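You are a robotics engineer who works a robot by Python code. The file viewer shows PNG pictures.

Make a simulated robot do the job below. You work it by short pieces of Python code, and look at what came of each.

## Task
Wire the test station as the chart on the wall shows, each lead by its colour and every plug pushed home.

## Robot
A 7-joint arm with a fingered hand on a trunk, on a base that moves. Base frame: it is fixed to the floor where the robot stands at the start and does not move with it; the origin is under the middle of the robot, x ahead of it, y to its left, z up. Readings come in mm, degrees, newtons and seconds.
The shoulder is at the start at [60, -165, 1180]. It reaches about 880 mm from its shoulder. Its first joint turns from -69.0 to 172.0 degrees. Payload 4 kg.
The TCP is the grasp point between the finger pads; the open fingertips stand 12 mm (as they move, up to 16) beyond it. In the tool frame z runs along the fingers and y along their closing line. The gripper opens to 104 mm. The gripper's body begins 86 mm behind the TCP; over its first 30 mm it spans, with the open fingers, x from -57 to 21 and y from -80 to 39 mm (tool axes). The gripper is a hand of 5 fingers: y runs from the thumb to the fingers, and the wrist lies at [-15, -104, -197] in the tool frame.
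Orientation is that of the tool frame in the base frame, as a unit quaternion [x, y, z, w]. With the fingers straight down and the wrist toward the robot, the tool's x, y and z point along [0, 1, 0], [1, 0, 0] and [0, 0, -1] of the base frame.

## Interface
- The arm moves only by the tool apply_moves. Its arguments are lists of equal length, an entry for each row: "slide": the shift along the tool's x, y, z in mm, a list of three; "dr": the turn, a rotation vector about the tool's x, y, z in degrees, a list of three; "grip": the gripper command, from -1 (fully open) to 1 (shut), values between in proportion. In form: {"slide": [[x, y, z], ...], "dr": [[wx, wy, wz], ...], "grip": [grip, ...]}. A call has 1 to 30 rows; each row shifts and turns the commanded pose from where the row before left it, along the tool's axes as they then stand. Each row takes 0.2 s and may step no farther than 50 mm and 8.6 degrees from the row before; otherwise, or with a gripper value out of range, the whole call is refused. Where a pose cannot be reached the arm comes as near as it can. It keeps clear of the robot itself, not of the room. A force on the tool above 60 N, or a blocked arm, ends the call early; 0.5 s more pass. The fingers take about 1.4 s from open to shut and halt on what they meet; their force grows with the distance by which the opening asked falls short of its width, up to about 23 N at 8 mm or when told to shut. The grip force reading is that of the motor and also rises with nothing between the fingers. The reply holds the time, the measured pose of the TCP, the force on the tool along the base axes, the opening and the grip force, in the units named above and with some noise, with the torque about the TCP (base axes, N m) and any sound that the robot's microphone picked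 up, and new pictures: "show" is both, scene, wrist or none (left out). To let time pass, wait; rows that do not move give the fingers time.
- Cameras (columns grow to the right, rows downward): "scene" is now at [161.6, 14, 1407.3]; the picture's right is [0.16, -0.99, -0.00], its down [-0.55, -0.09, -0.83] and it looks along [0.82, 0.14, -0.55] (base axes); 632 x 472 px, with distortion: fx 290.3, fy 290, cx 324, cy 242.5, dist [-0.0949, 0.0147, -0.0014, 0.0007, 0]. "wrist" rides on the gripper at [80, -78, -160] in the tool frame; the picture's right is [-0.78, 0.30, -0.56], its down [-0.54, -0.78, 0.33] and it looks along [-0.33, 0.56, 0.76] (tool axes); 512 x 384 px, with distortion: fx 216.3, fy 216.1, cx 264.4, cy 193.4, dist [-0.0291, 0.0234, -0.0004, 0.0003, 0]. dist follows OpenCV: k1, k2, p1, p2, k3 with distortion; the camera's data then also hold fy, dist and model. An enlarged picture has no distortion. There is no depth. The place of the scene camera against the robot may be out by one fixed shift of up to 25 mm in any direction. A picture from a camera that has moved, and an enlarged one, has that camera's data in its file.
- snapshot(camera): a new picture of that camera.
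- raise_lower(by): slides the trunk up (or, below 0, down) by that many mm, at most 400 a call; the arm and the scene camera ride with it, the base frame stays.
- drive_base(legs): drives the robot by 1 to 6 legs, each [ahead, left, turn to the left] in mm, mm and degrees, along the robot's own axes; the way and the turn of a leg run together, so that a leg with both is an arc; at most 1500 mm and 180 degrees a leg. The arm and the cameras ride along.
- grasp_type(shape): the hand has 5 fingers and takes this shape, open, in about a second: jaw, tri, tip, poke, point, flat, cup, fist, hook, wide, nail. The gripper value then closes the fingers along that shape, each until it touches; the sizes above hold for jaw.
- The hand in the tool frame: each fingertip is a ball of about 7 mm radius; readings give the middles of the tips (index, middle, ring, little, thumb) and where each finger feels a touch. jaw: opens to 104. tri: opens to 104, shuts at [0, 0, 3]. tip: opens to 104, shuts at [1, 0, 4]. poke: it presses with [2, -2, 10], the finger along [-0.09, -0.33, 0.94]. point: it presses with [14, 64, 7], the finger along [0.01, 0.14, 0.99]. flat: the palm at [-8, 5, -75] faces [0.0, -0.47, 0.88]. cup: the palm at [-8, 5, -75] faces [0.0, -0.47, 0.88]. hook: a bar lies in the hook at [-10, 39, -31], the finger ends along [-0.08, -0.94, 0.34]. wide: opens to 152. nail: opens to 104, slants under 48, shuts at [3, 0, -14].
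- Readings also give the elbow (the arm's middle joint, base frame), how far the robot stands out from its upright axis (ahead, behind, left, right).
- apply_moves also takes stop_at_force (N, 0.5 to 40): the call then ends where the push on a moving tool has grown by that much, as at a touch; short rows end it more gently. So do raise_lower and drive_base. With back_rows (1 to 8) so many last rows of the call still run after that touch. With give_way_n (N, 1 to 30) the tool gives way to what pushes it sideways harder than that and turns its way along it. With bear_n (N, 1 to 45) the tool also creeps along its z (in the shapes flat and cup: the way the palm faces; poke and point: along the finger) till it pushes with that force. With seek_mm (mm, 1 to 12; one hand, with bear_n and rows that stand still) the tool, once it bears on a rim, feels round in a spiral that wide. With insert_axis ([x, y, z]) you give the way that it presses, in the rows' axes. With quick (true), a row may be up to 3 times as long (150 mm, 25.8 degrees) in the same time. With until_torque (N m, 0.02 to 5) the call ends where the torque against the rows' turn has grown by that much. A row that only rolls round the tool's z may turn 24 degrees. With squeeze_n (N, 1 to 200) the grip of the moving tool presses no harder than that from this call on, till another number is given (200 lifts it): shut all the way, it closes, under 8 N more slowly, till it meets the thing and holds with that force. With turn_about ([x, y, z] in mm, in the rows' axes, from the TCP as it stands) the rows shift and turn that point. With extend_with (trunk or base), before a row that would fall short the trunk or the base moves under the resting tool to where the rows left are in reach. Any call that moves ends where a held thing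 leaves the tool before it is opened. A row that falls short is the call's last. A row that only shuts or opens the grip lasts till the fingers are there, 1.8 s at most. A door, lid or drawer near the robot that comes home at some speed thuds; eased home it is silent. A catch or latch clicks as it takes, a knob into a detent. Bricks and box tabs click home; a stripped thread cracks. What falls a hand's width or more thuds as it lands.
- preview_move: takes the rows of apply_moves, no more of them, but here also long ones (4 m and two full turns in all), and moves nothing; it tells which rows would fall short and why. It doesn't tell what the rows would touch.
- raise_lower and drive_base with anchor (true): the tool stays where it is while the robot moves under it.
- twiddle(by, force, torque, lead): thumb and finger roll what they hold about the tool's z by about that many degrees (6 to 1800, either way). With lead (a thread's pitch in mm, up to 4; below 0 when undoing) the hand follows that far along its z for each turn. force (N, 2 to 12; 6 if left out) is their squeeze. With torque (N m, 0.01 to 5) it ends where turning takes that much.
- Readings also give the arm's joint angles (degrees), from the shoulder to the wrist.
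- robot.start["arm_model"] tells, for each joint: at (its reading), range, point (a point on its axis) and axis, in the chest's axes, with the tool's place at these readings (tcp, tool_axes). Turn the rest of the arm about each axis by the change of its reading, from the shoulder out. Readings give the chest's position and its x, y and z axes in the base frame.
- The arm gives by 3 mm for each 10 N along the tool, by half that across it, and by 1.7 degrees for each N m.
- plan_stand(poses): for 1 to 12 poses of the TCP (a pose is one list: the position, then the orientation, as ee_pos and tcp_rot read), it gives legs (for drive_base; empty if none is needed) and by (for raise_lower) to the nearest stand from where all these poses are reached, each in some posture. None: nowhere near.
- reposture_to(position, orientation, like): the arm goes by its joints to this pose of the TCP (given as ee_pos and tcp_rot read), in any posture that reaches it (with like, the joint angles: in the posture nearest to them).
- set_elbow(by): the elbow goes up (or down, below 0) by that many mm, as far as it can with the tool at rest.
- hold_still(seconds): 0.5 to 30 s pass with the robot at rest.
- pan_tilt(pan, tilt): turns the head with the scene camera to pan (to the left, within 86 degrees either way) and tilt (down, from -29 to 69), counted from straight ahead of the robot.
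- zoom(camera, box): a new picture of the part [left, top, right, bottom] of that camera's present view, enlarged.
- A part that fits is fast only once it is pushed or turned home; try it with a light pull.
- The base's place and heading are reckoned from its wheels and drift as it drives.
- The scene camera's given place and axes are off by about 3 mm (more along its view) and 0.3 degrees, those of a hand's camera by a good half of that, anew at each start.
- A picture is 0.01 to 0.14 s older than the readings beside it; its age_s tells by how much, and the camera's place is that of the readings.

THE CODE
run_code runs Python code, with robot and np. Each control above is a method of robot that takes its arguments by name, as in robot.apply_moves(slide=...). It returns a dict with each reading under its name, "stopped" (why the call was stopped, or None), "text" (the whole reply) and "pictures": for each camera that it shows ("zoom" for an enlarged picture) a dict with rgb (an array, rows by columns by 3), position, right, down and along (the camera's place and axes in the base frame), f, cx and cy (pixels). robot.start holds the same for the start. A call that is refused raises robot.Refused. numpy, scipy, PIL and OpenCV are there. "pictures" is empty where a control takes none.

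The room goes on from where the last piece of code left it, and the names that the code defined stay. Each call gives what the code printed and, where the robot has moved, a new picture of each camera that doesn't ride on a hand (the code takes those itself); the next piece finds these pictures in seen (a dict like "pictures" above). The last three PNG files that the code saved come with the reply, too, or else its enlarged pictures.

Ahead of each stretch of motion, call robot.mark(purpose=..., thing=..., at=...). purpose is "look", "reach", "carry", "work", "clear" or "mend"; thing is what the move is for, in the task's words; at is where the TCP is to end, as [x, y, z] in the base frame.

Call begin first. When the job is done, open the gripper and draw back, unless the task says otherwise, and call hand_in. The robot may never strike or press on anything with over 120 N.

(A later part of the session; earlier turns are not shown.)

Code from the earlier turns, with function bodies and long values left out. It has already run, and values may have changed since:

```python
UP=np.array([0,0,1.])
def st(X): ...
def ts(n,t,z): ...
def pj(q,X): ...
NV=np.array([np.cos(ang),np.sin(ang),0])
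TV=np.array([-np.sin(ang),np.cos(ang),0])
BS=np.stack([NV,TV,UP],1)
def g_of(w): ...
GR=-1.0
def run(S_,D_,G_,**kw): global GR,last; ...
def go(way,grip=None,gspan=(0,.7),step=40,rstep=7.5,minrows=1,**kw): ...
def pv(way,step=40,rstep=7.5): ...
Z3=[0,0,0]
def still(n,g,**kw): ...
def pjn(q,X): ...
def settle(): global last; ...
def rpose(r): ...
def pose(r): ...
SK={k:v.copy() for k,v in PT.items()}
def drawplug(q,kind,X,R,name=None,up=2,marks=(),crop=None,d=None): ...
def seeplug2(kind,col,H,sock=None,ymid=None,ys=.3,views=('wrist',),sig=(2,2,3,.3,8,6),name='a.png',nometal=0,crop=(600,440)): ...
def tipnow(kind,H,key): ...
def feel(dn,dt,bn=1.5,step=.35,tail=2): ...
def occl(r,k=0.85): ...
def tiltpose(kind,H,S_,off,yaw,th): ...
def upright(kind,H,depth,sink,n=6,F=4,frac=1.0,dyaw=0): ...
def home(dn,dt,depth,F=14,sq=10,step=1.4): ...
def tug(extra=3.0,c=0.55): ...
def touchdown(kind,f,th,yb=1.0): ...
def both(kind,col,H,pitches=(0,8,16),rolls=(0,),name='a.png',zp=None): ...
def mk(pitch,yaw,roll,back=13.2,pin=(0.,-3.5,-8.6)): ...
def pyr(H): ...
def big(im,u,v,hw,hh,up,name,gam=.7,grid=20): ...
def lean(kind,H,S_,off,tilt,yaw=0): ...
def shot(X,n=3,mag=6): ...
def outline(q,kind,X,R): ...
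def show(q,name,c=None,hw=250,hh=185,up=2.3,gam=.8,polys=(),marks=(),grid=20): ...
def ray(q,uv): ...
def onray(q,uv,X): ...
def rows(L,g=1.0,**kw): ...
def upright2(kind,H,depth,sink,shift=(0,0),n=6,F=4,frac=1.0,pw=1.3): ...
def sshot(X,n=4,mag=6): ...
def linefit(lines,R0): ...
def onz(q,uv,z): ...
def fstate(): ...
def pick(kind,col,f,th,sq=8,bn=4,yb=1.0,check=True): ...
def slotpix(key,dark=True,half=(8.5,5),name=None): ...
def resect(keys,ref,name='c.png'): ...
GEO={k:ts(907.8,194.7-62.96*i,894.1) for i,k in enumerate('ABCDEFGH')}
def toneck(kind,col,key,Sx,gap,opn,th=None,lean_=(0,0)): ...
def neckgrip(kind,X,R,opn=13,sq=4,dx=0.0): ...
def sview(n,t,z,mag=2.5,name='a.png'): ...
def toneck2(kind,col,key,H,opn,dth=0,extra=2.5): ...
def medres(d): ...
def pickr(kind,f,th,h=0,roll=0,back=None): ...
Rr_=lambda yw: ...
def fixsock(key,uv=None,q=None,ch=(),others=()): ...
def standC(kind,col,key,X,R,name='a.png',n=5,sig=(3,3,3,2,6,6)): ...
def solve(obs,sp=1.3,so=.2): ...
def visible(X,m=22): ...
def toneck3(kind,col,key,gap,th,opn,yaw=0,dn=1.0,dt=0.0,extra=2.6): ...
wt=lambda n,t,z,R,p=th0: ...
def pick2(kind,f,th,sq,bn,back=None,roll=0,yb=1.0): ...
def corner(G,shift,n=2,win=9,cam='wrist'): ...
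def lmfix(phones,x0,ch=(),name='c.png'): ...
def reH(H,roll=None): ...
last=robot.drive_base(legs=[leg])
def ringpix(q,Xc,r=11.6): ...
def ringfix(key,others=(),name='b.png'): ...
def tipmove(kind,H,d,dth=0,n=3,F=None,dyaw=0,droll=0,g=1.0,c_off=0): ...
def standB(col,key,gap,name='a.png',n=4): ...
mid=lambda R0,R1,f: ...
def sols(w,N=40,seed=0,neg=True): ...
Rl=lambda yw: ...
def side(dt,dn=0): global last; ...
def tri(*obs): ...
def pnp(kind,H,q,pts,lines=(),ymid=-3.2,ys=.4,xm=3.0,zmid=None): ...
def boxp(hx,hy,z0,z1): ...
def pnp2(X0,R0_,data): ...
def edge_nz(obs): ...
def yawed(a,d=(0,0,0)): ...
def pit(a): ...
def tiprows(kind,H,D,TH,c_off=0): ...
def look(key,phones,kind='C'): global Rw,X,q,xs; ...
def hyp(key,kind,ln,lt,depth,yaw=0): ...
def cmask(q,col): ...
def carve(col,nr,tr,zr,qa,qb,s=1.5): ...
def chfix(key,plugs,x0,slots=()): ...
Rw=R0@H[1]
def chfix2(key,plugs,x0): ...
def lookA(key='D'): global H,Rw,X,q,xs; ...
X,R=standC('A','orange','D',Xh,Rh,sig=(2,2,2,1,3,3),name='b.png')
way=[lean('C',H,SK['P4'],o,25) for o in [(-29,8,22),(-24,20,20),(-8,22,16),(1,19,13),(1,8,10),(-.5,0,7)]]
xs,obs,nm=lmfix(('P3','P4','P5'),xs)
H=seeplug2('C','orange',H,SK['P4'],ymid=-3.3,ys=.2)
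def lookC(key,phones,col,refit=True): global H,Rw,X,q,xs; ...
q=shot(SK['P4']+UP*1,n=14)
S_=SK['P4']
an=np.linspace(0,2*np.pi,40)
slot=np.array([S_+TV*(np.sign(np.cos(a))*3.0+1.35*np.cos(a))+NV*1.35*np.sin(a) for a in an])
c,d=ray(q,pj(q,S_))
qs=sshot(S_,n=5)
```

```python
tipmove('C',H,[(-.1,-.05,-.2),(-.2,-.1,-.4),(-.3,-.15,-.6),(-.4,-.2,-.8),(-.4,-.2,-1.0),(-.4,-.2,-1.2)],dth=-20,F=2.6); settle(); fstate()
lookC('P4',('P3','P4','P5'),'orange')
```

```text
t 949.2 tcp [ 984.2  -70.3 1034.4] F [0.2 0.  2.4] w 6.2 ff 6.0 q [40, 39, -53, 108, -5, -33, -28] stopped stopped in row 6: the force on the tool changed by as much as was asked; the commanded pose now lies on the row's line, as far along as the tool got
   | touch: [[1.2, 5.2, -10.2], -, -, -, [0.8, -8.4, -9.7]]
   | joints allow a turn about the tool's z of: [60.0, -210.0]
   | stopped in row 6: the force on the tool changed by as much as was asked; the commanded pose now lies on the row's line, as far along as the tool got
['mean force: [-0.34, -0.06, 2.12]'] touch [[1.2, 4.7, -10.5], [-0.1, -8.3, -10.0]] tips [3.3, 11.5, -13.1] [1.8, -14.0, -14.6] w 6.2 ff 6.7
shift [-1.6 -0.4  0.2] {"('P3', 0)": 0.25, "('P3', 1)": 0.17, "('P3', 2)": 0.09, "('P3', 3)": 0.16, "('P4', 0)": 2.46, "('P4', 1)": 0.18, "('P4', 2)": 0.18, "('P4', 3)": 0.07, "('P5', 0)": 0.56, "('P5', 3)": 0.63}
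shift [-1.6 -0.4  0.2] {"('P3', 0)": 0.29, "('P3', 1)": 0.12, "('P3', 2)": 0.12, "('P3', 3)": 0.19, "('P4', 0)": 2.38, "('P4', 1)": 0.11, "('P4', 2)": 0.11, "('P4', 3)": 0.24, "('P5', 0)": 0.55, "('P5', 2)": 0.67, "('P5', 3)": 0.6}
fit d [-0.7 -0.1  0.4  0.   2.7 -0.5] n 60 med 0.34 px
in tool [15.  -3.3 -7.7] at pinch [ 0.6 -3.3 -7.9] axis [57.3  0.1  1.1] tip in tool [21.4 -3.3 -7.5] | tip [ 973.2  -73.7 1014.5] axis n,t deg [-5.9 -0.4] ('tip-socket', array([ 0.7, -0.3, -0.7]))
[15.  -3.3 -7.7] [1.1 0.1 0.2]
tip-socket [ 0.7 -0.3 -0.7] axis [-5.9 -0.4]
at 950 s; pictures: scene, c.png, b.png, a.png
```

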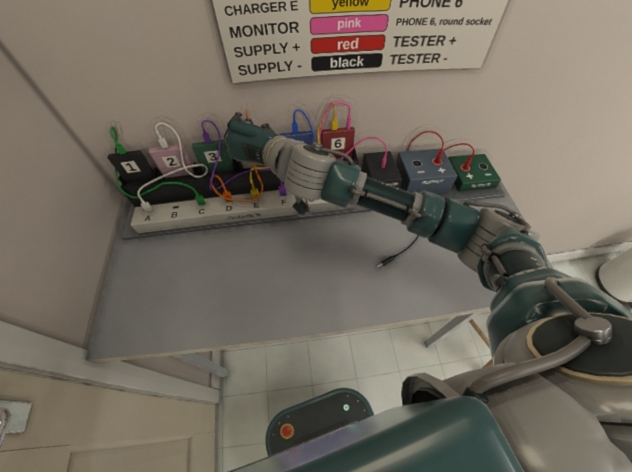

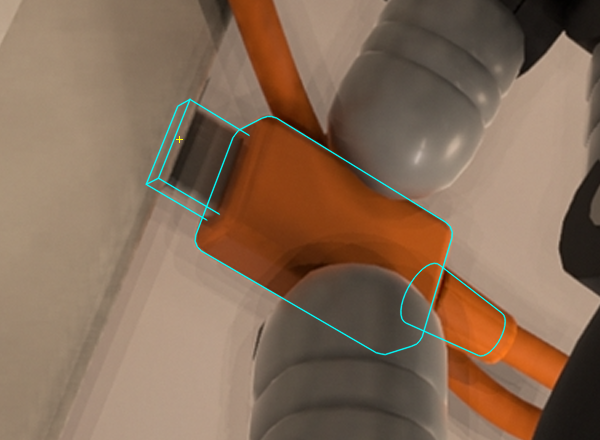

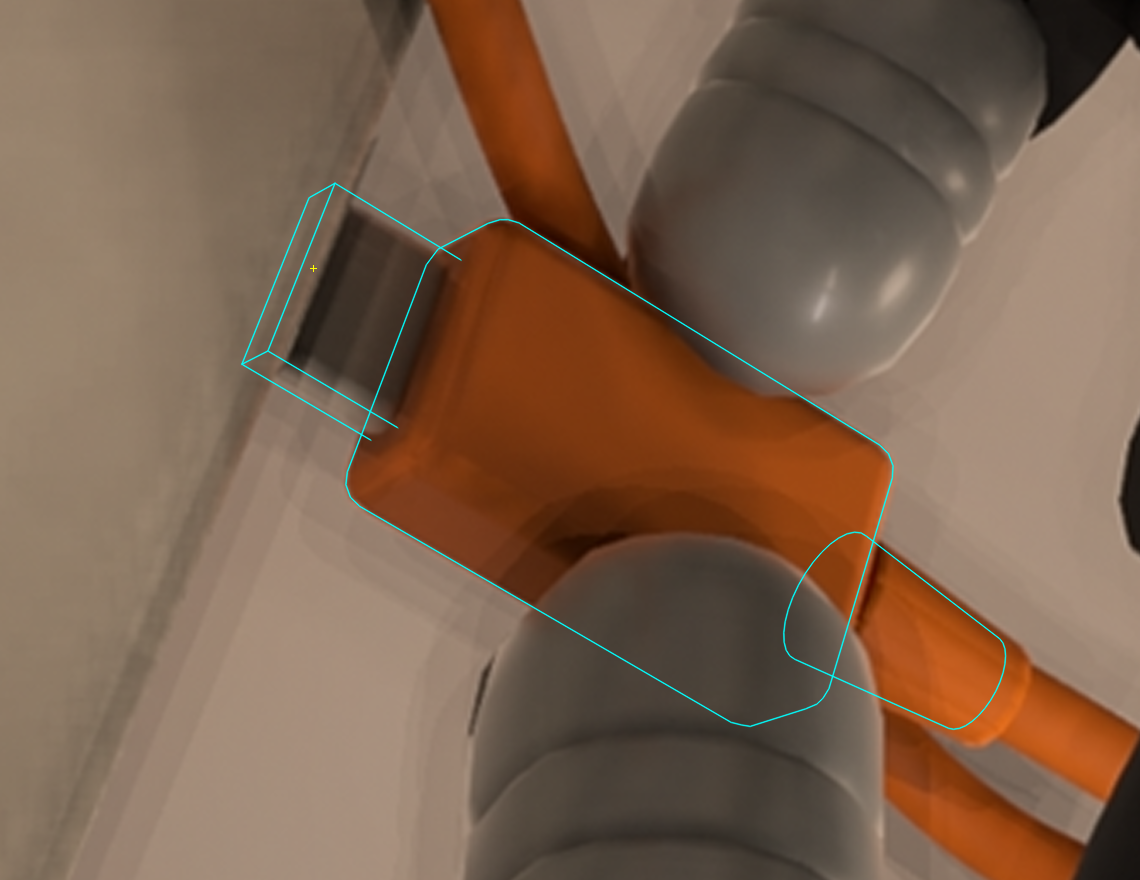

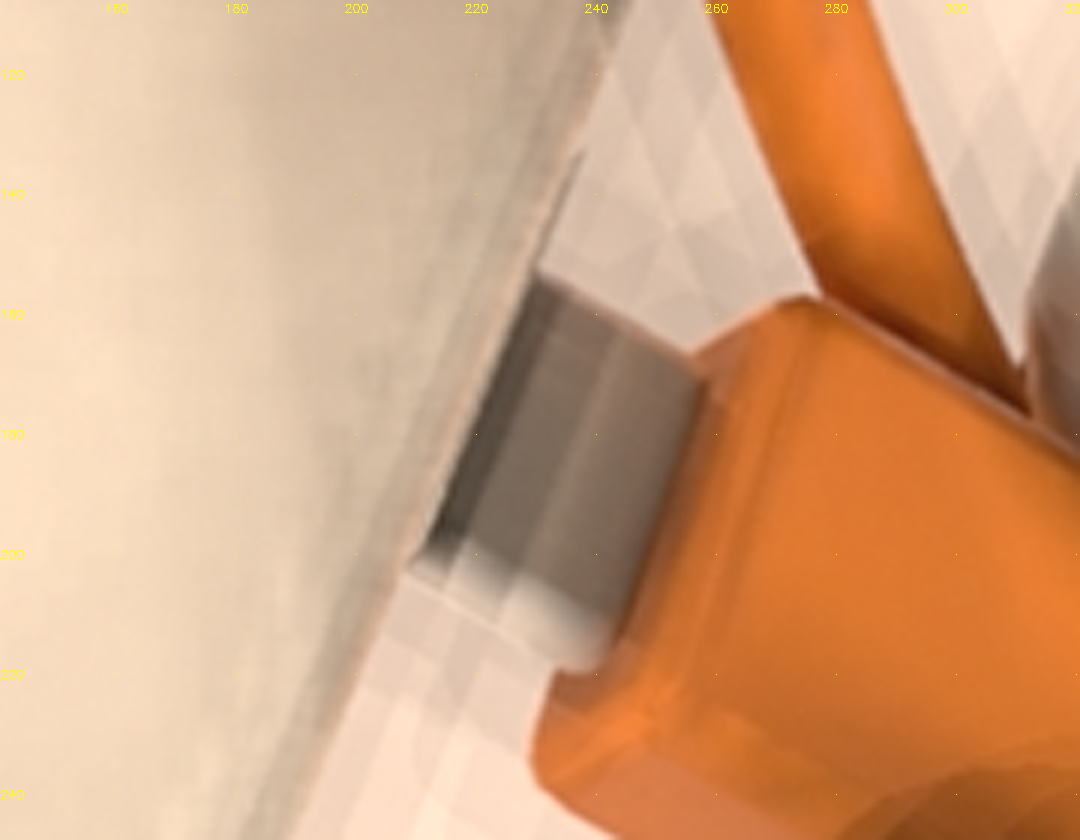

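```python
rows([(-.9,0,-.1),(-.9,0,-.3),(-.7,0,-.5),(0,0,-.6)],stop_at_force=2.2); settle(); fstate()
lookC('P4',('P3','P4','P5'),'orange')
```

```text
t 950.9 tcp [ 981.4  -69.8 1034.4] F [-0.4  0.9  3.2] w 6.1 ff 6.5 q [39, 38, -53, 108, -6, -32, -28] stopped None
   | touch: [[1.3, 4.9, -8.9], -, -, -, [-0.1, -7.9, -8.7]]
   | joints allow a turn about the tool's z of: [60.0, -210.0]
['mean force: [-0.79, 0.68, 3.63]'] touch [[0.4, 5.5, -9.1], [0.0, -7.1, -10.5]] tips [3.3, 11.5, -13.1] [1.9, -12.6, -14.9] w 6.1 ff 6.5
shift [-1.  -0.3  0.9] {"('P3', 0)": 0.21, "('P3', 1)": 0.12, "('P3', 2)": 0.06, "('P3', 3)": 0.11, "('P4', 0)": 1.51, "('P4', 1)": 0.04, "('P4', 2)": 0.1, "('P4', 3)": 0.24, "('P5', 0)": 0.29, "('P5', 2)": 0.49, "('P5', 3)": 0.43}
shift [-0.9 -0.3  0.9] {"('P3', 0)": 0.14, "('P3', 1)": 0.11, "('P3', 2)": 0.05, "('P3', 3)": 0.08, "('P4', 0)": 2.14, "('P4', 1)": 0.05, "('P4', 2)": 0.1, "('P4', 3)": 0.15, "('P5', 0)": 0.3, "('P5', 2)": 0.53, "('P5', 3)": 0.44}
fit d [-1.1 -0.3  1.7  0.  -4.7 -1.2] n 66 med 0.39 px
in tool [13.8 -3.6 -6. ] at pinch [ 0.2 -3.3 -7.3] axis [57.  -1.1  5.8] tip in tool [20.2 -3.7 -5.3] | tip [ 973.7  -73.7 1015.1] axis n,t deg [-1.3 -1.6] ('tip-socket', array([ 0.5, -0.4, -0.8]))
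[13.8 -3.6 -6. ] [ 5.8 -1.1  0.2]
tip-socket [ 0.5 -0.4 -0.8] axis [-1.3 -1.6]
at 951 s; pictures: scene, c.png, b.png, a.png
```

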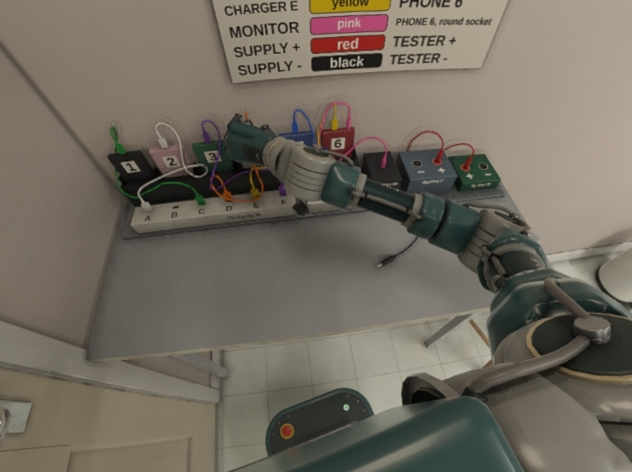

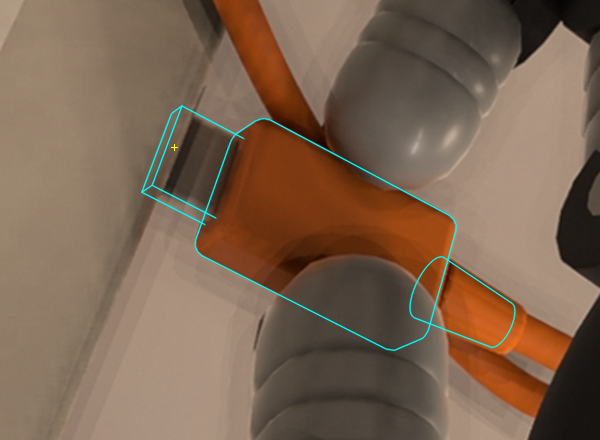

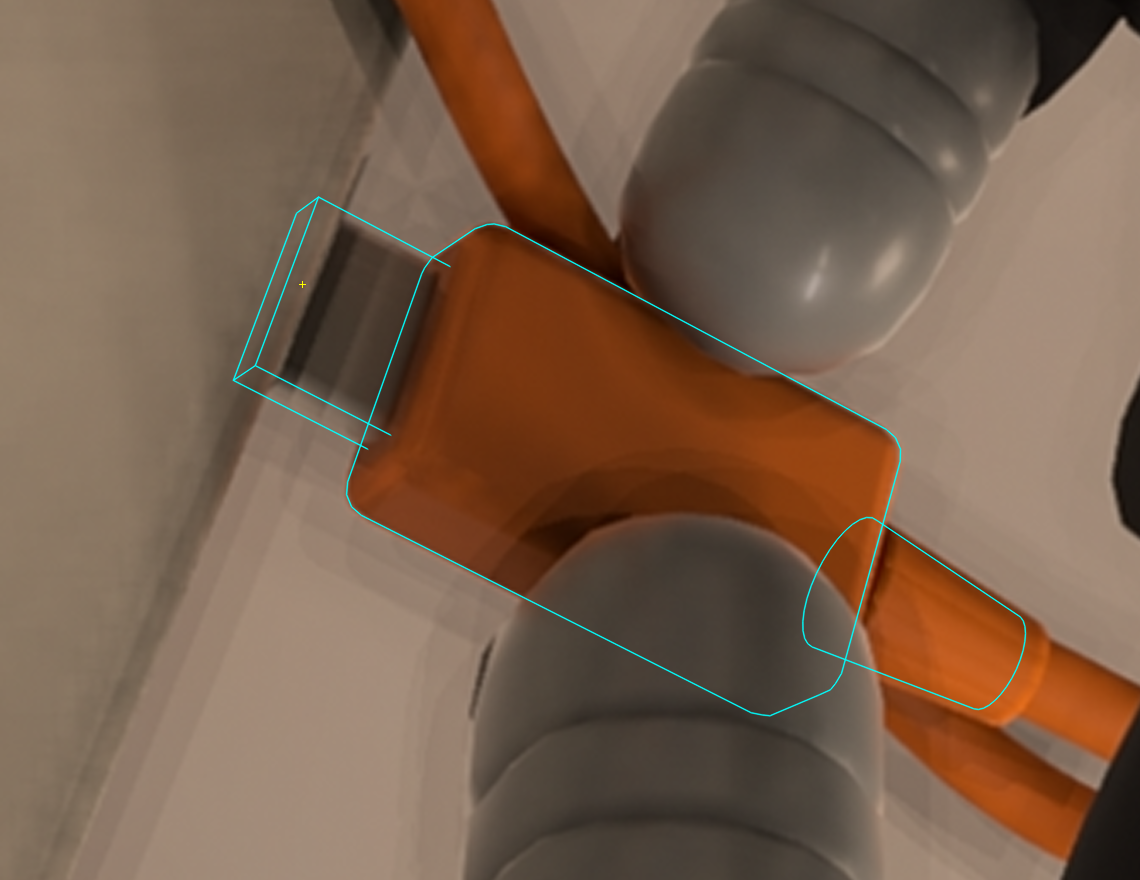

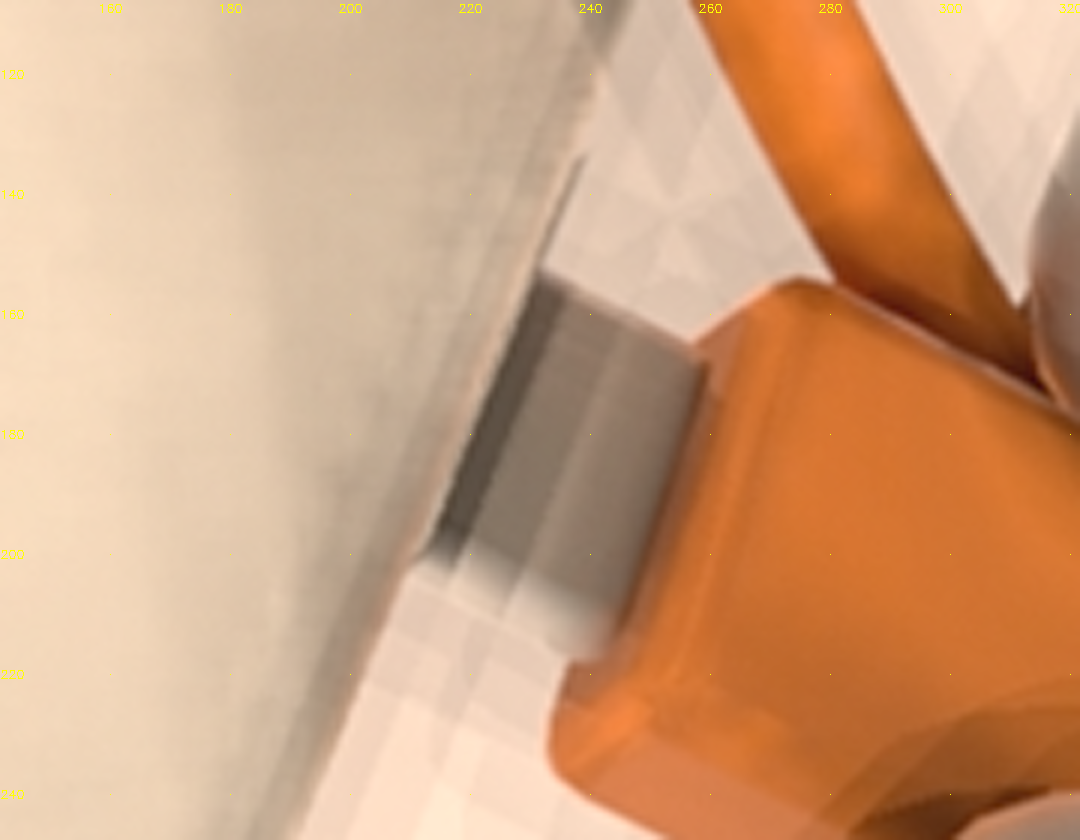

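```python
rows([(-.3,-.2,-.5),(-.3,-.2,-.5)],stop_at_force=1.8); settle(); fstate()
lookC('P4',('P3','P4','P5'),'orange')
```

```text
t 952.0 tcp [ 980.7  -70.3 1033.3] F [-0.3  0.2  2.9] w 6.1 ff 5.9 q [39, 38, -53, 108, -6, -32, -28] stopped None
   | touch: [[0.0, 3.8, -7.8], -, -, -, [-1.1, -7.9, -8.9]]
   | joints allow a turn about the tool's z of: [60.0, -210.0]
['mean force: [-0.39, 0.53, 3.35]'] touch [[-0.7, 4.6, -7.7], [-1.0, -7.7, -9.3]] tips [3.3, 11.5, -13.1] [0.4, -12.9, -15.4] w 6.1 ff 6.6
shift [-0.7 -0.7  0.5] {"('P3', 0)": 0.12, "('P3', 1)": 0.11, "('P3', 2)": 0.04, "('P3', 3)": 0.08, "('P4', 0)": 1.71, "('P4', 1)": 0.01, "('P4', 2)": 0.06, "('P4', 3)": 0.1, "('P5', 0)": 0.31, "('P5', 2)": 0.48, "('P5', 3)": 0.43}
shift [-0.8 -0.7  0.5] {"('P3', 0)": 0.13, "('P3', 1)": 0.11, "('P3', 2)": 0.04, "('P3', 3)": 0.06, "('P4', 0)": 1.72, "('P4', 1)": 0.04, "('P4', 2)": 0.06, "('P4', 3)": 0.15, "('P5', 0)": 0.33, "('P5', 2)": 0.48, "('P5', 3)": 0.44}
fit d [-0.7 -0.   0.6  0.  -0.5  0. ] n 64 med 0.33 px
in tool [13.1 -3.6 -5.4] at pinch [-0.8 -3.3 -7. ] axis [56.9 -1.1  6.3] tip in tool [19.4 -3.7 -4.7] | tip [ 973.6  -74.2 1014.6] axis n,t deg [-0.8 -1.6] ('tip-socket', array([ 0.3, -0.6, -0.9]))
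[13.1 -3.6 -5.4] [ 6.3 -1.1  0.2]
tip-socket [ 0.3 -0.6 -0.9] axis [-0.8 -1.6]
at 953 s; pictures: scene, c.png, b.png, a.png
```

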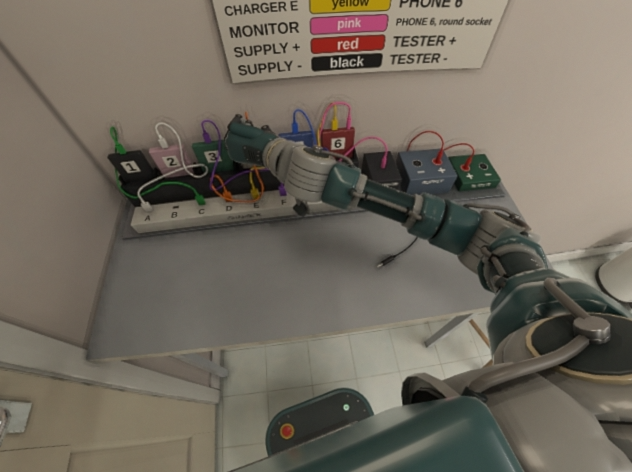

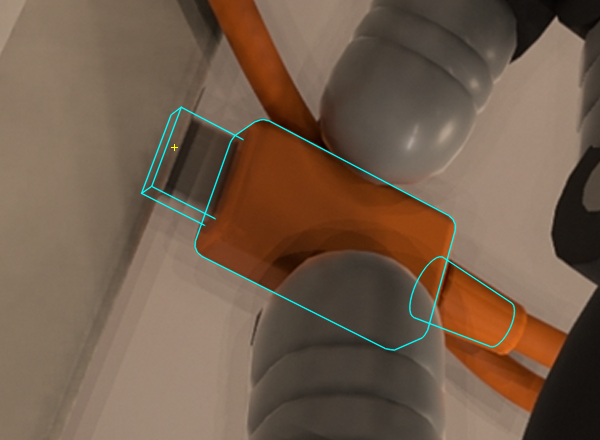

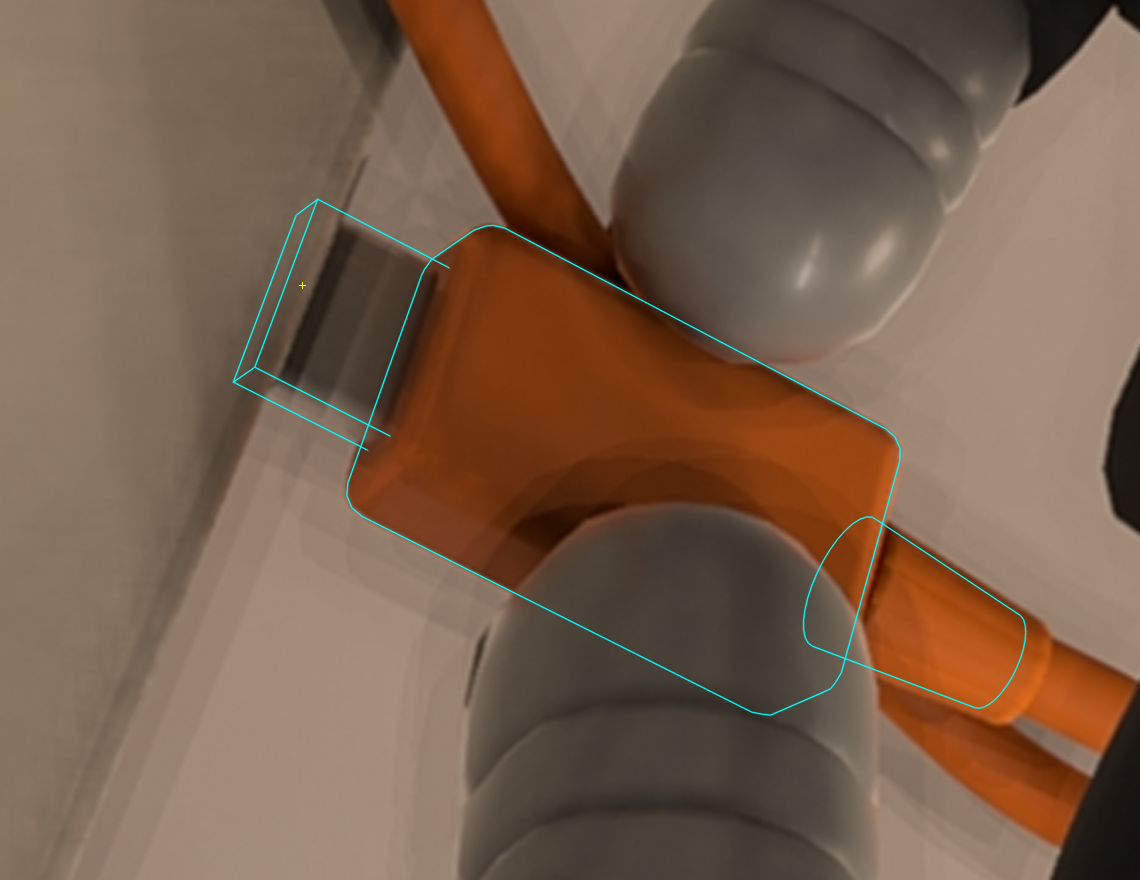

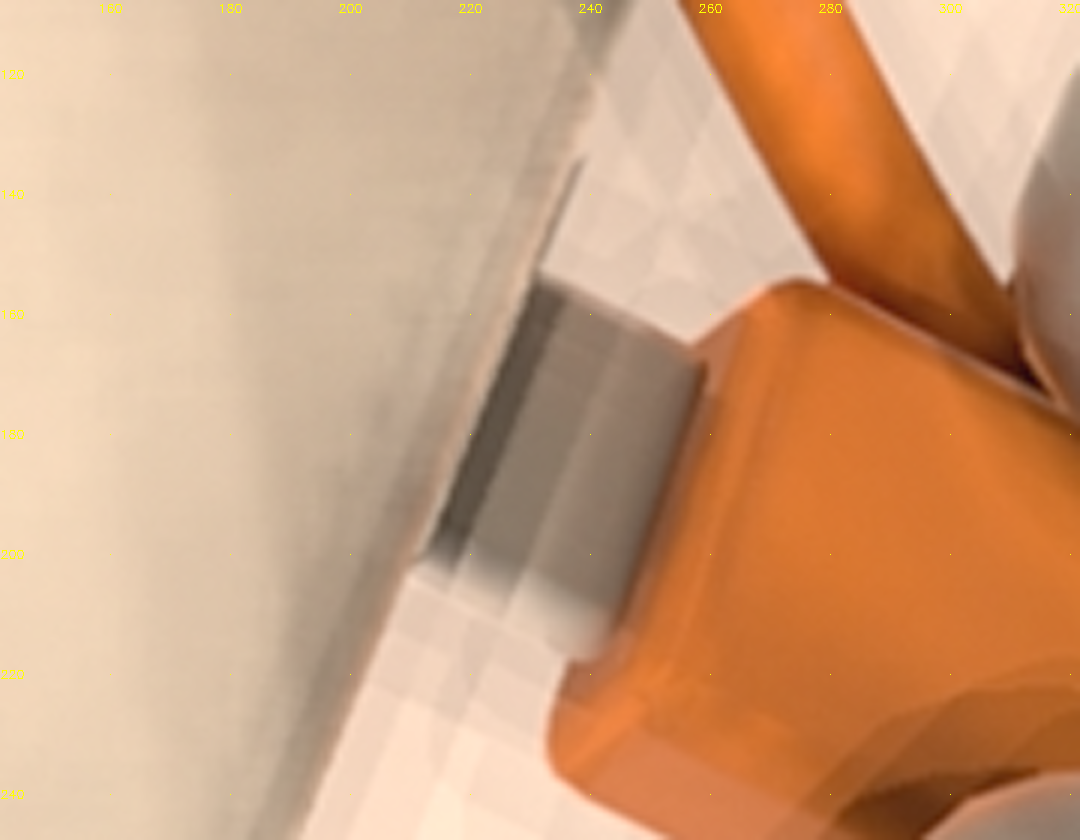

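```python
robot.mark(purpose='reach',thing='neck of orange plug in Phone 4',at=(pose(last)[0]+BS@np.array([6,0,20])).tolist())
Rr=rpose(last)[1]
run([Rr.T@(UP*.9),Z3,Rr.T@ts(3,0,1)],[Z3]*3,[1,g_of(17),g_of(17)]); settle()
xs,obs,nm=lmfix(('P3','P4','P5'),xs); xs,obs,nm=lmfix(('P3','P4','P5'),xs); SK['P4']=GEO['P4']+xs+ts(.3,-.5,0)
Xh,Rh=hyp('P4','C',1,1.5,1.0)
X,R=standC('C','orange','P4',Xh,Rh,sig=(1,1,1,1,8,6))
```

```text
t 954.0 tcp [ 983.8  -70.2 1034.1] F [ 0.5 -0.6  0. ] w 17.4 ff 0.2 q [40, 38, -53, 108, -6, -32, -28] stopped None
   | joints allow a turn about the tool's z of: [60.0, -210.0]
shift [-1.1 -0.5 -0. ] {"('P3', 0)": 0.16, "('P3', 1)": 0.13, "('P3', 2)": 0.08, "('P3', 3)": 0.09, "('P4', 0)": 2.34, "('P4', 1)": 0.08, "('P4', 2)": 0.11, "('P4', 3)": 0.08, "('P5', 0)": 0.35, "('P5', 2)": 0.51, "('P5', 3)": 0.48}
shift [-1.  -0.4 -0. ] {"('P3', 0)": 0.15, "('P3', 1)": 0.12, "('P3', 2)": 0.07, "('P3', 3)": 0.1, "('P4', 0)": 2.22, "('P4', 1)": 0.01, "('P4', 2)": 0.12, "('P4', 3)": 0.11, "('P5', 0)": 0.34, "('P5', 2)": 0.54, "('P5', 3)": 0.47}
fit d [  0.1   1.2   0.3  -0.    3.  -12.8] n 67 med 0.28 px
P4 tip [-0.1 -0.2 -1. ] axis n,t [ -4.  -14.1] yaw 0.6 | neck-socket [ 2.3  8.2 32.3] neck-NK in tool [-14.5   7.3   3.3]
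at 954 s; pictures: scene, c.png, a.png
```

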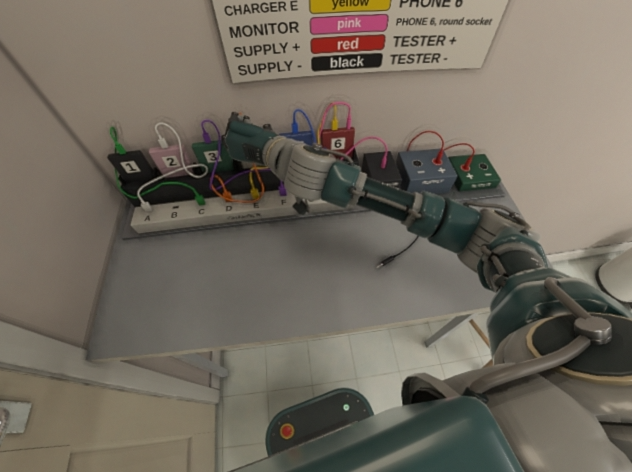

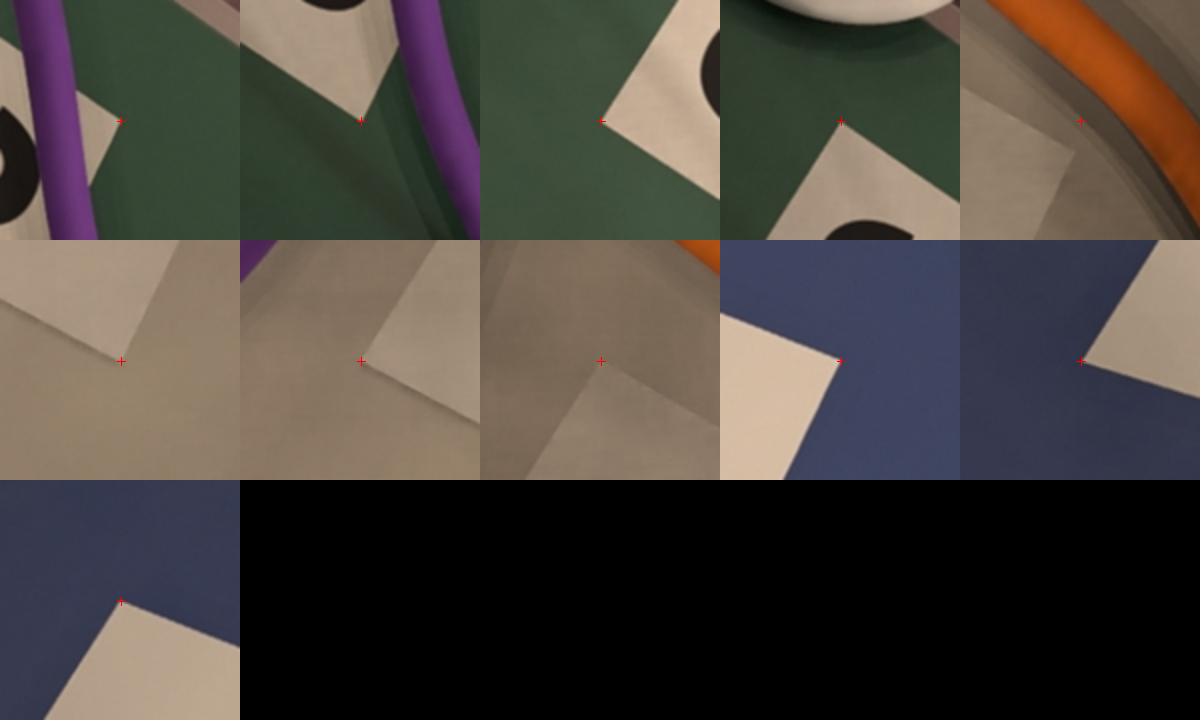

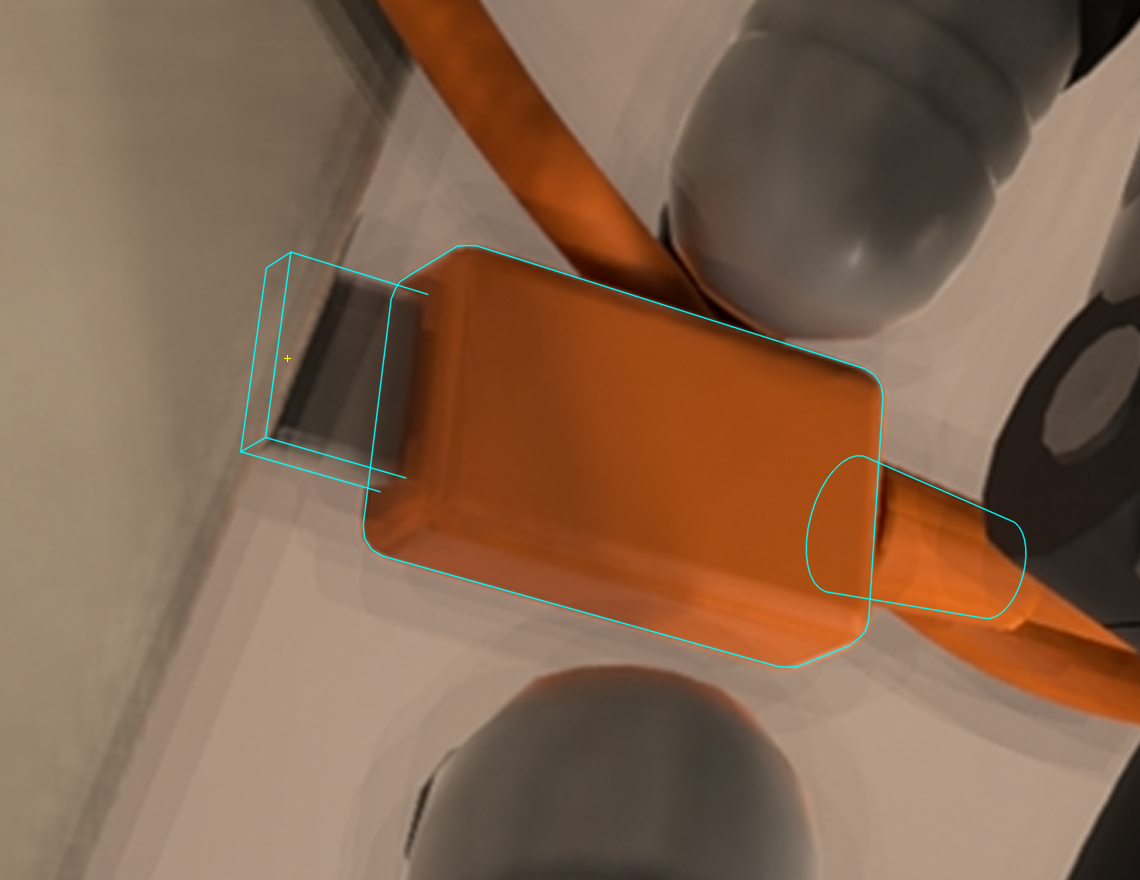

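```python
robot.mark(purpose='mend',thing='regrip orange small plug in Phone 4',at=(pose(last)[0]+pose(last)[1]@np.array([0,1.4,4.6])).tolist())
run([[0.3,1.0,1.8],[0.3,.4,2.7]],[Z3]*2,[GR]*2); settle()
xs,obs,nm=lmfix(('P3','P4','P5'),xs); xs,obs,nm=lmfix(('P3','P4','P5'),xs); SK['P4']=GEO['P4']+xs+ts(.3,-.5,0)
Xh,Rh=hyp('P4','C',5,16,1.0)
X,R=standC('C','orange','P4',Xh,Rh,sig=(1,1,1,1,8,6))
P0,R0=pose(last); Hn=(R0.T@(X-P0),R0.T@R); print(Hn[0],pyr(Hn),'at pinch',Hn[0]+Hn[1][:,0]*(2.4-Hn[0][0])/Hn[1][0,0]); fstate()
```

```text
t 955.3 tcp [ 986.6  -69.1 1032.2] F [-0.9  0.7 -0.3] w 17.5 ff 0.0 q [40, 38, -53, 107, -6, -32, -28] stopped None
   | joints allow a turn about the tool's z of: [60.0, -210.0]
shift [-1.9 -0.9 -0.5] {"('P3', 0)": 0.11, "('P3', 1)": 0.08, "('P3', 2)": 0.03, "('P3', 3)": 0.02, "('P4', 0)": 0.06, "('P4', 1)": 0.06, "('P4', 2)": 0.07, "('P4', 3)": 0.18, "('P5', 0)": 0.29, "('P5', 3)": 0.39}
shift [-1.9 -1.  -0.6] {"('P3', 0)": 0.11, "('P3', 1)": 0.05, "('P3', 2)": 0.02, "('P3', 3)": 0.01, "('P4', 0)": 0.1, "('P4', 1)": 0.05, "('P4', 2)": 0.1, "('P4', 3)": 0.12, "('P5', 0)": 0.29, "('P5', 3)": 0.38}
fit d [-0.   0.3  0.3 -0.3  3.  -2.9] n 61 med 0.35 px
P4 tip [-0.1 -0.3 -0.9] axis n,t [ -7.9 -18.5] yaw 1.3 | neck-socket [ 4.6 10.8 31.3] neck-NK in tool [-14.6   8.1   2.1]
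[ 14.4  -3.3 -11.5] [ -1.3 -18.2   1.6] at pinch [  2.4   0.6 -11.3]
['mean force: [-0.07, 0.2, -0.03]'] touch [] tips [2.6, 16.3, -14.1] [2.5, -16.0, -14.8] w 17.5 ff 0.0
at 956 s; pictures: scene, c.png, a.png
```

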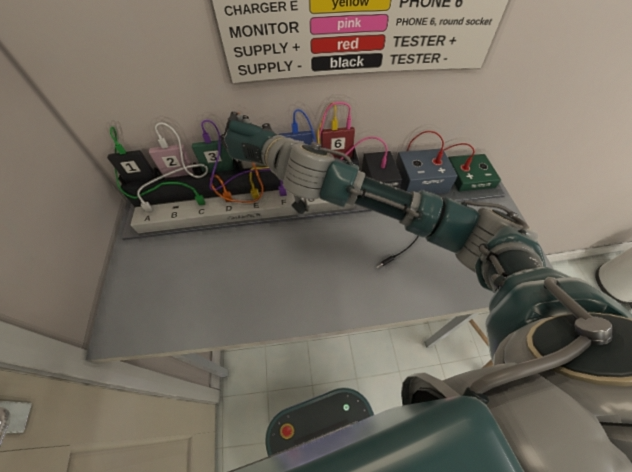

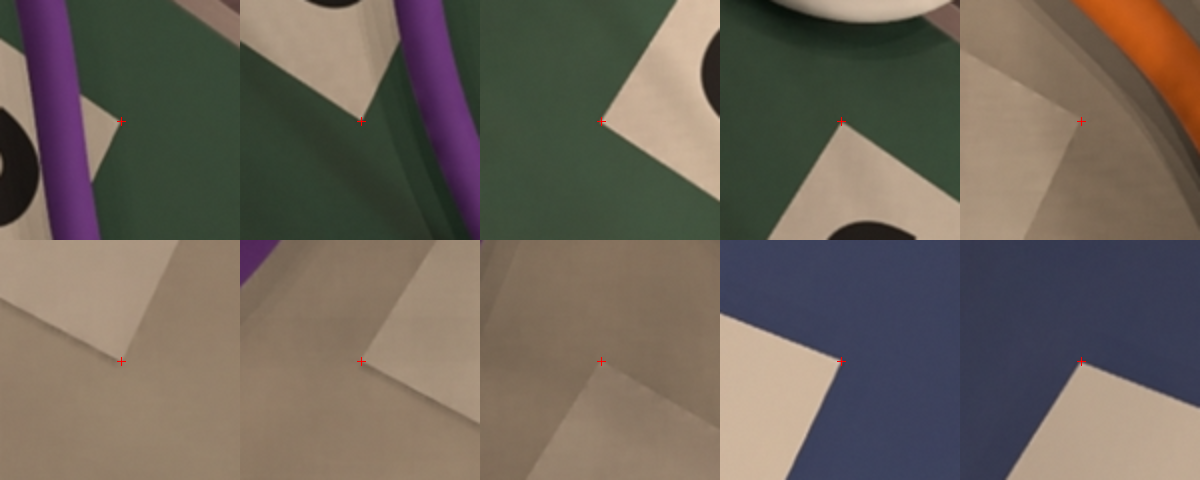

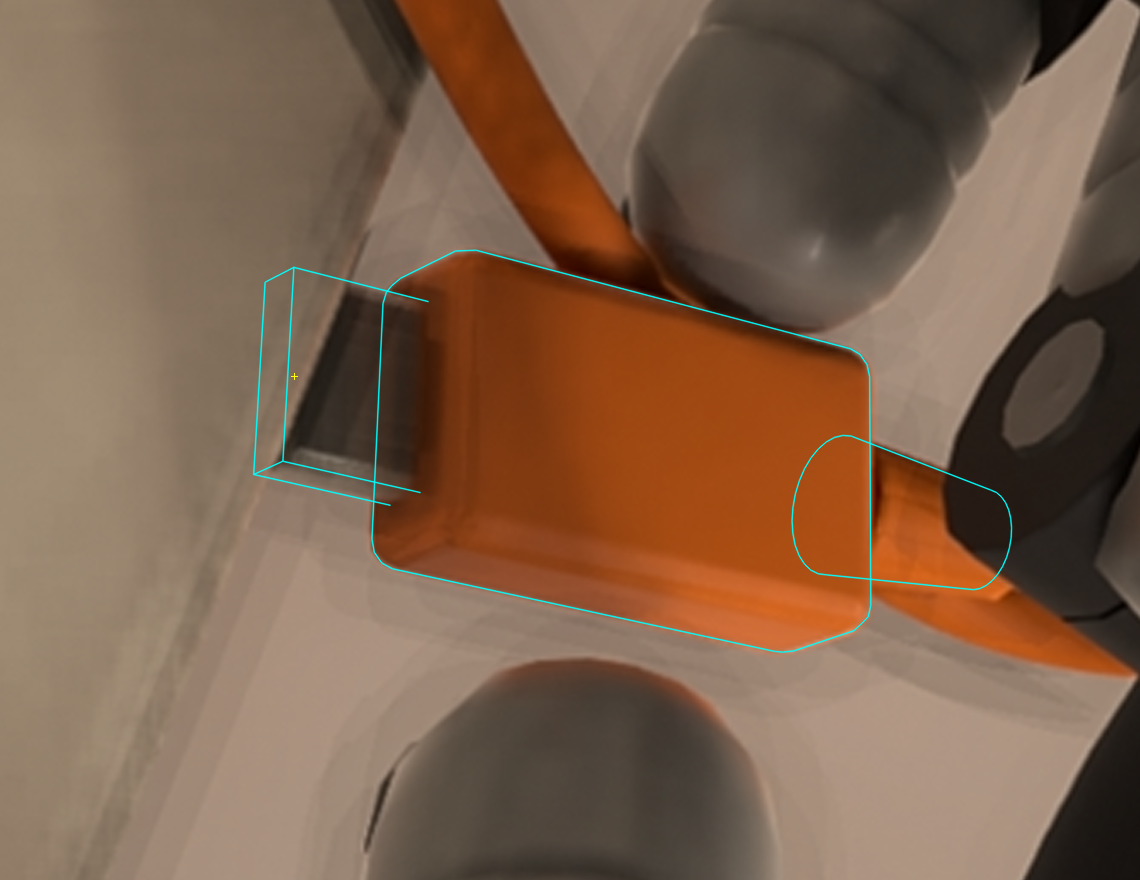

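```python
run([[0.2,-1.0,1.4],[0.2,-.9,1.6]],[Z3]*2,[GR]*2); 
still(2,1.0,squeeze_n=6); settle(); fstate()
xs,obs,nm=lmfix(('P3','P4','P5'),xs); xs,obs,nm=lmfix(('P3','P4','P5'),xs); SK['P4']=GEO['P4']+xs+ts(.3,-.5,0)
Xh,Rh=hyp('P4','C',9,1,1.0)
X,R=standC('C','orange','P4',Xh,Rh,sig=(1,1,1,1,8,6))
P0,R0=pose(last); Hn=(R0.T@(X-P0),R0.T@R); print(Hn[0],pyr(Hn),'at pinch',Hn[0]+Hn[1][:,0]*(2.4-Hn[0][0])/Hn[1][0,0])
```

```text
t 956.6 tcp [ 992.   -71.7 1031.9] F [-1.1  1.   0.5] w 17.5 ff 0.0 q [40, 38, -53, 106, -5, -31, -28] stopped None
   | joints allow a turn about the tool's z of: [60.0, -210.0]
t 958.2 tcp [ 992.1  -71.7 1032.5] F [0.1 0.3 1.1] w 7.7 ff 6.5 q [40, 38, -53, 106, -5, -31, -28] stopped None
   | mean force: [0.14, 0.34, 0.68]
   | touch: [[3.0, 5.8, -12.1], -, -, -, [2.9, -7.0, -14.1]]
   | joints allow a turn about the tool's z of: [60.0, -210.0]
['mean force: [0.41, 0.43, 1.09]'] touch [[3.0, 4.4, -11.9], [2.3, -7.5, -14.9]] tips [4.2, 9.7, -13.0] [1.8, -13.3, -16.3] w 7.1 ff 6.1
shift [ 0.4 -1.4 -0.1] {"('P3', 0)": 0.14, "('P3', 1)": 0.09, "('P3', 2)": 0.01, "('P3', 3)": 0.04, "('P4', 0)": 0.1, "('P4', 1)": 0.04, "('P4', 2)": 0.08, "('P4', 3)": 0.26, "('P5', 0)": 0.27, "('P5', 3)": 0.44}
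shift [ 0.5 -1.3 -0. ] {"('P3', 0)": 0.13, "('P3', 1)": 0.03, "('P3', 2)": 0.01, "('P3', 3)": 0.02, "('P4', 0)": 0.04, "('P4', 1)": 0.08, "('P4', 2)": 0.12, "('P4', 3)": 0.2, "('P5', 0)": 0.3, "('P5', 3)": 0.46}
fit d [-0.5 -0.2  1.3  0.6 12.2 -1.7] n 41 med 0.39 px
P4 tip [-0.1 -0.4 -0.3] axis n,t [-20.7  -2.6] yaw -0.1 | neck-socket [12.3  1.1 31.7] neck-NK in tool [-16.1   0.5   6.3]
[ 13.4  -3.1 -13.5] [-14.   -1.9   1.1] at pinch [  2.4  -2.7 -10.7]
at 959 s; pictures: scene, c.png, a.png
```

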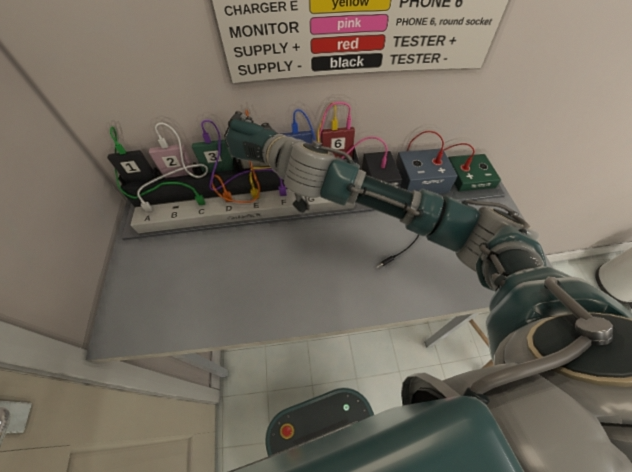

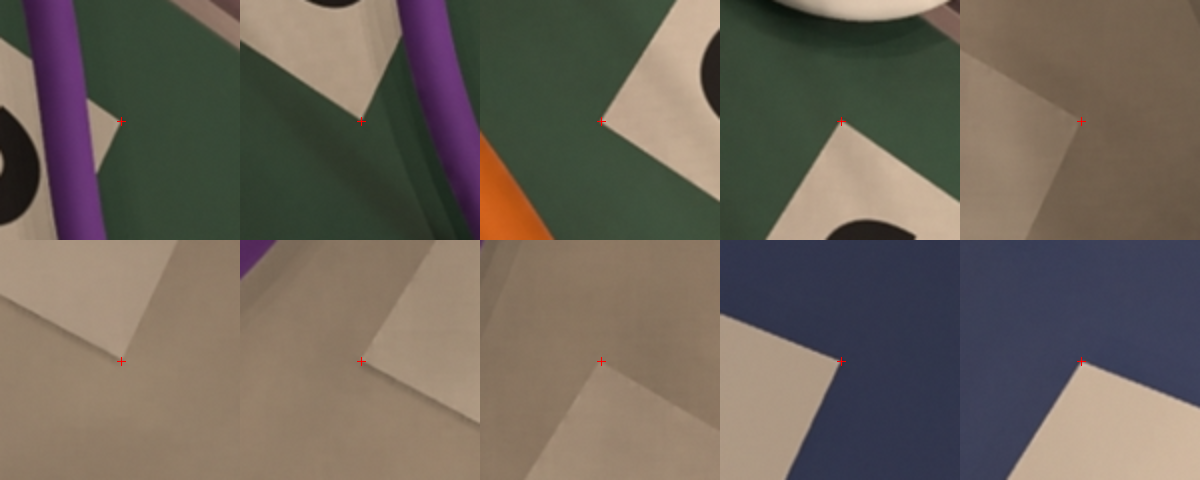

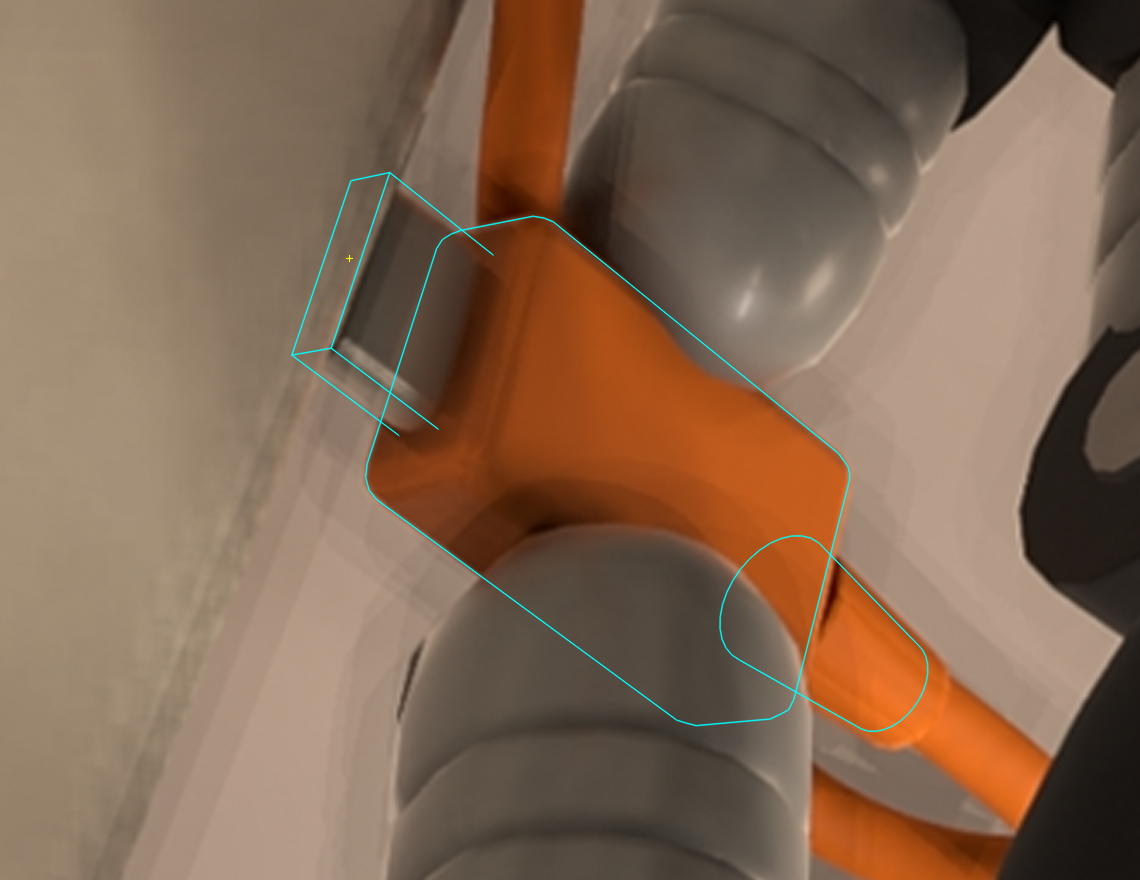

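```python
H=Hn
P,Rh=pose(last); w=lean('C',H,SK['P4'],(0,0,-1),6); pv([w])
robot.mark(purpose='work',thing='orange lead small plug into Phone 4',at=w[0].tolist())
tipmove('C',H,[(0,0,-.2),(0,0,-.4),(0,0,-.6),(0,0,-.8)],dth=-13,F=2.4); settle(); fstate()
lookC('P4',('P3','P4','P5'),'orange')
```

```text
3 rows: every row is in reach
fingertips at the last pose, as now bent (base frame): [[953.0, 213.0, 1031.0], [914.0, 187.0, 1036.0], [906.0, 180.0, 1052.0], [900.0, 177.0, 1062.0], [957.0, 190.0, 1032.0]]
t 959.9 tcp [ 986.8  -70.2 1035.9] F [-0.8 -0.3  2.2] w 7.0 ff 6.5 q [29, 32, -43, 104, -27, -21, -27] stopped None
   | touch: [[1.9, 4.9, -12.1], -, -, -, [1.6, -6.7, -13.6]]
   | joints allow a turn about the tool's z of: [50.0, -190.0]
['mean force: [-0.25, 0.02, 2.47]'] touch [[2.2, 4.6, -12.0], [1.9, -6.9, -13.5]] tips [4.2, 9.7, -13.0] [1.8, -13.3, -16.3] w 7.0 ff 5.9
shift [-0.6 -0.3  0.6] {"('P3', 0)": 1.05, "('P3', 1)": 0.24, "('P3', 2)": 0.18, "('P3', 3)": 0.28, "('P4', 0)": 0.35, "('P4', 1)": 0.29, "('P4', 2)": 1.54, "('P4', 3)": 1.58, "('P5', 0)": 0.09, "('P5', 3)": 0.2}
shift [-0.7 -0.4  0.7] {"('P3', 0)": 1.23, "('P3', 1)": 0.07, "('P3', 2)": 1.0, "('P3', 3)": 0.07, "('P4', 0)": 0.18, "('P4', 1)": 0.17, "('P4', 2)": 1.33, "('P4', 3)": 0.15, "('P5', 0)": 0.27, "('P5', 3)": 0.36}
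fit d [ 0.4 -0.8 -1.6  0.1  3.  -1.1] n 36 med 0.31 px
in tool [ 13.4  -3.9 -15.1] at pinch [  2.   -3.3 -11.7] axis [ 54.7  -3.  -16.8] tip in tool [ 19.5  -4.2 -17. ] | tip [ 972.1  -74.8 1014.7] axis n,t deg [-11.   -3.6] ('tip-socket', array([-1.2, -1.5, -1. ]))
[ 13.4  -3.9 -15.1] [-17.1  -3.    1.3]
tip-socket [-1.2 -1.5 -1. ] axis [-11.   -3.6]
at 960 s; pictures: scene, c.png, b.png, a.png
```

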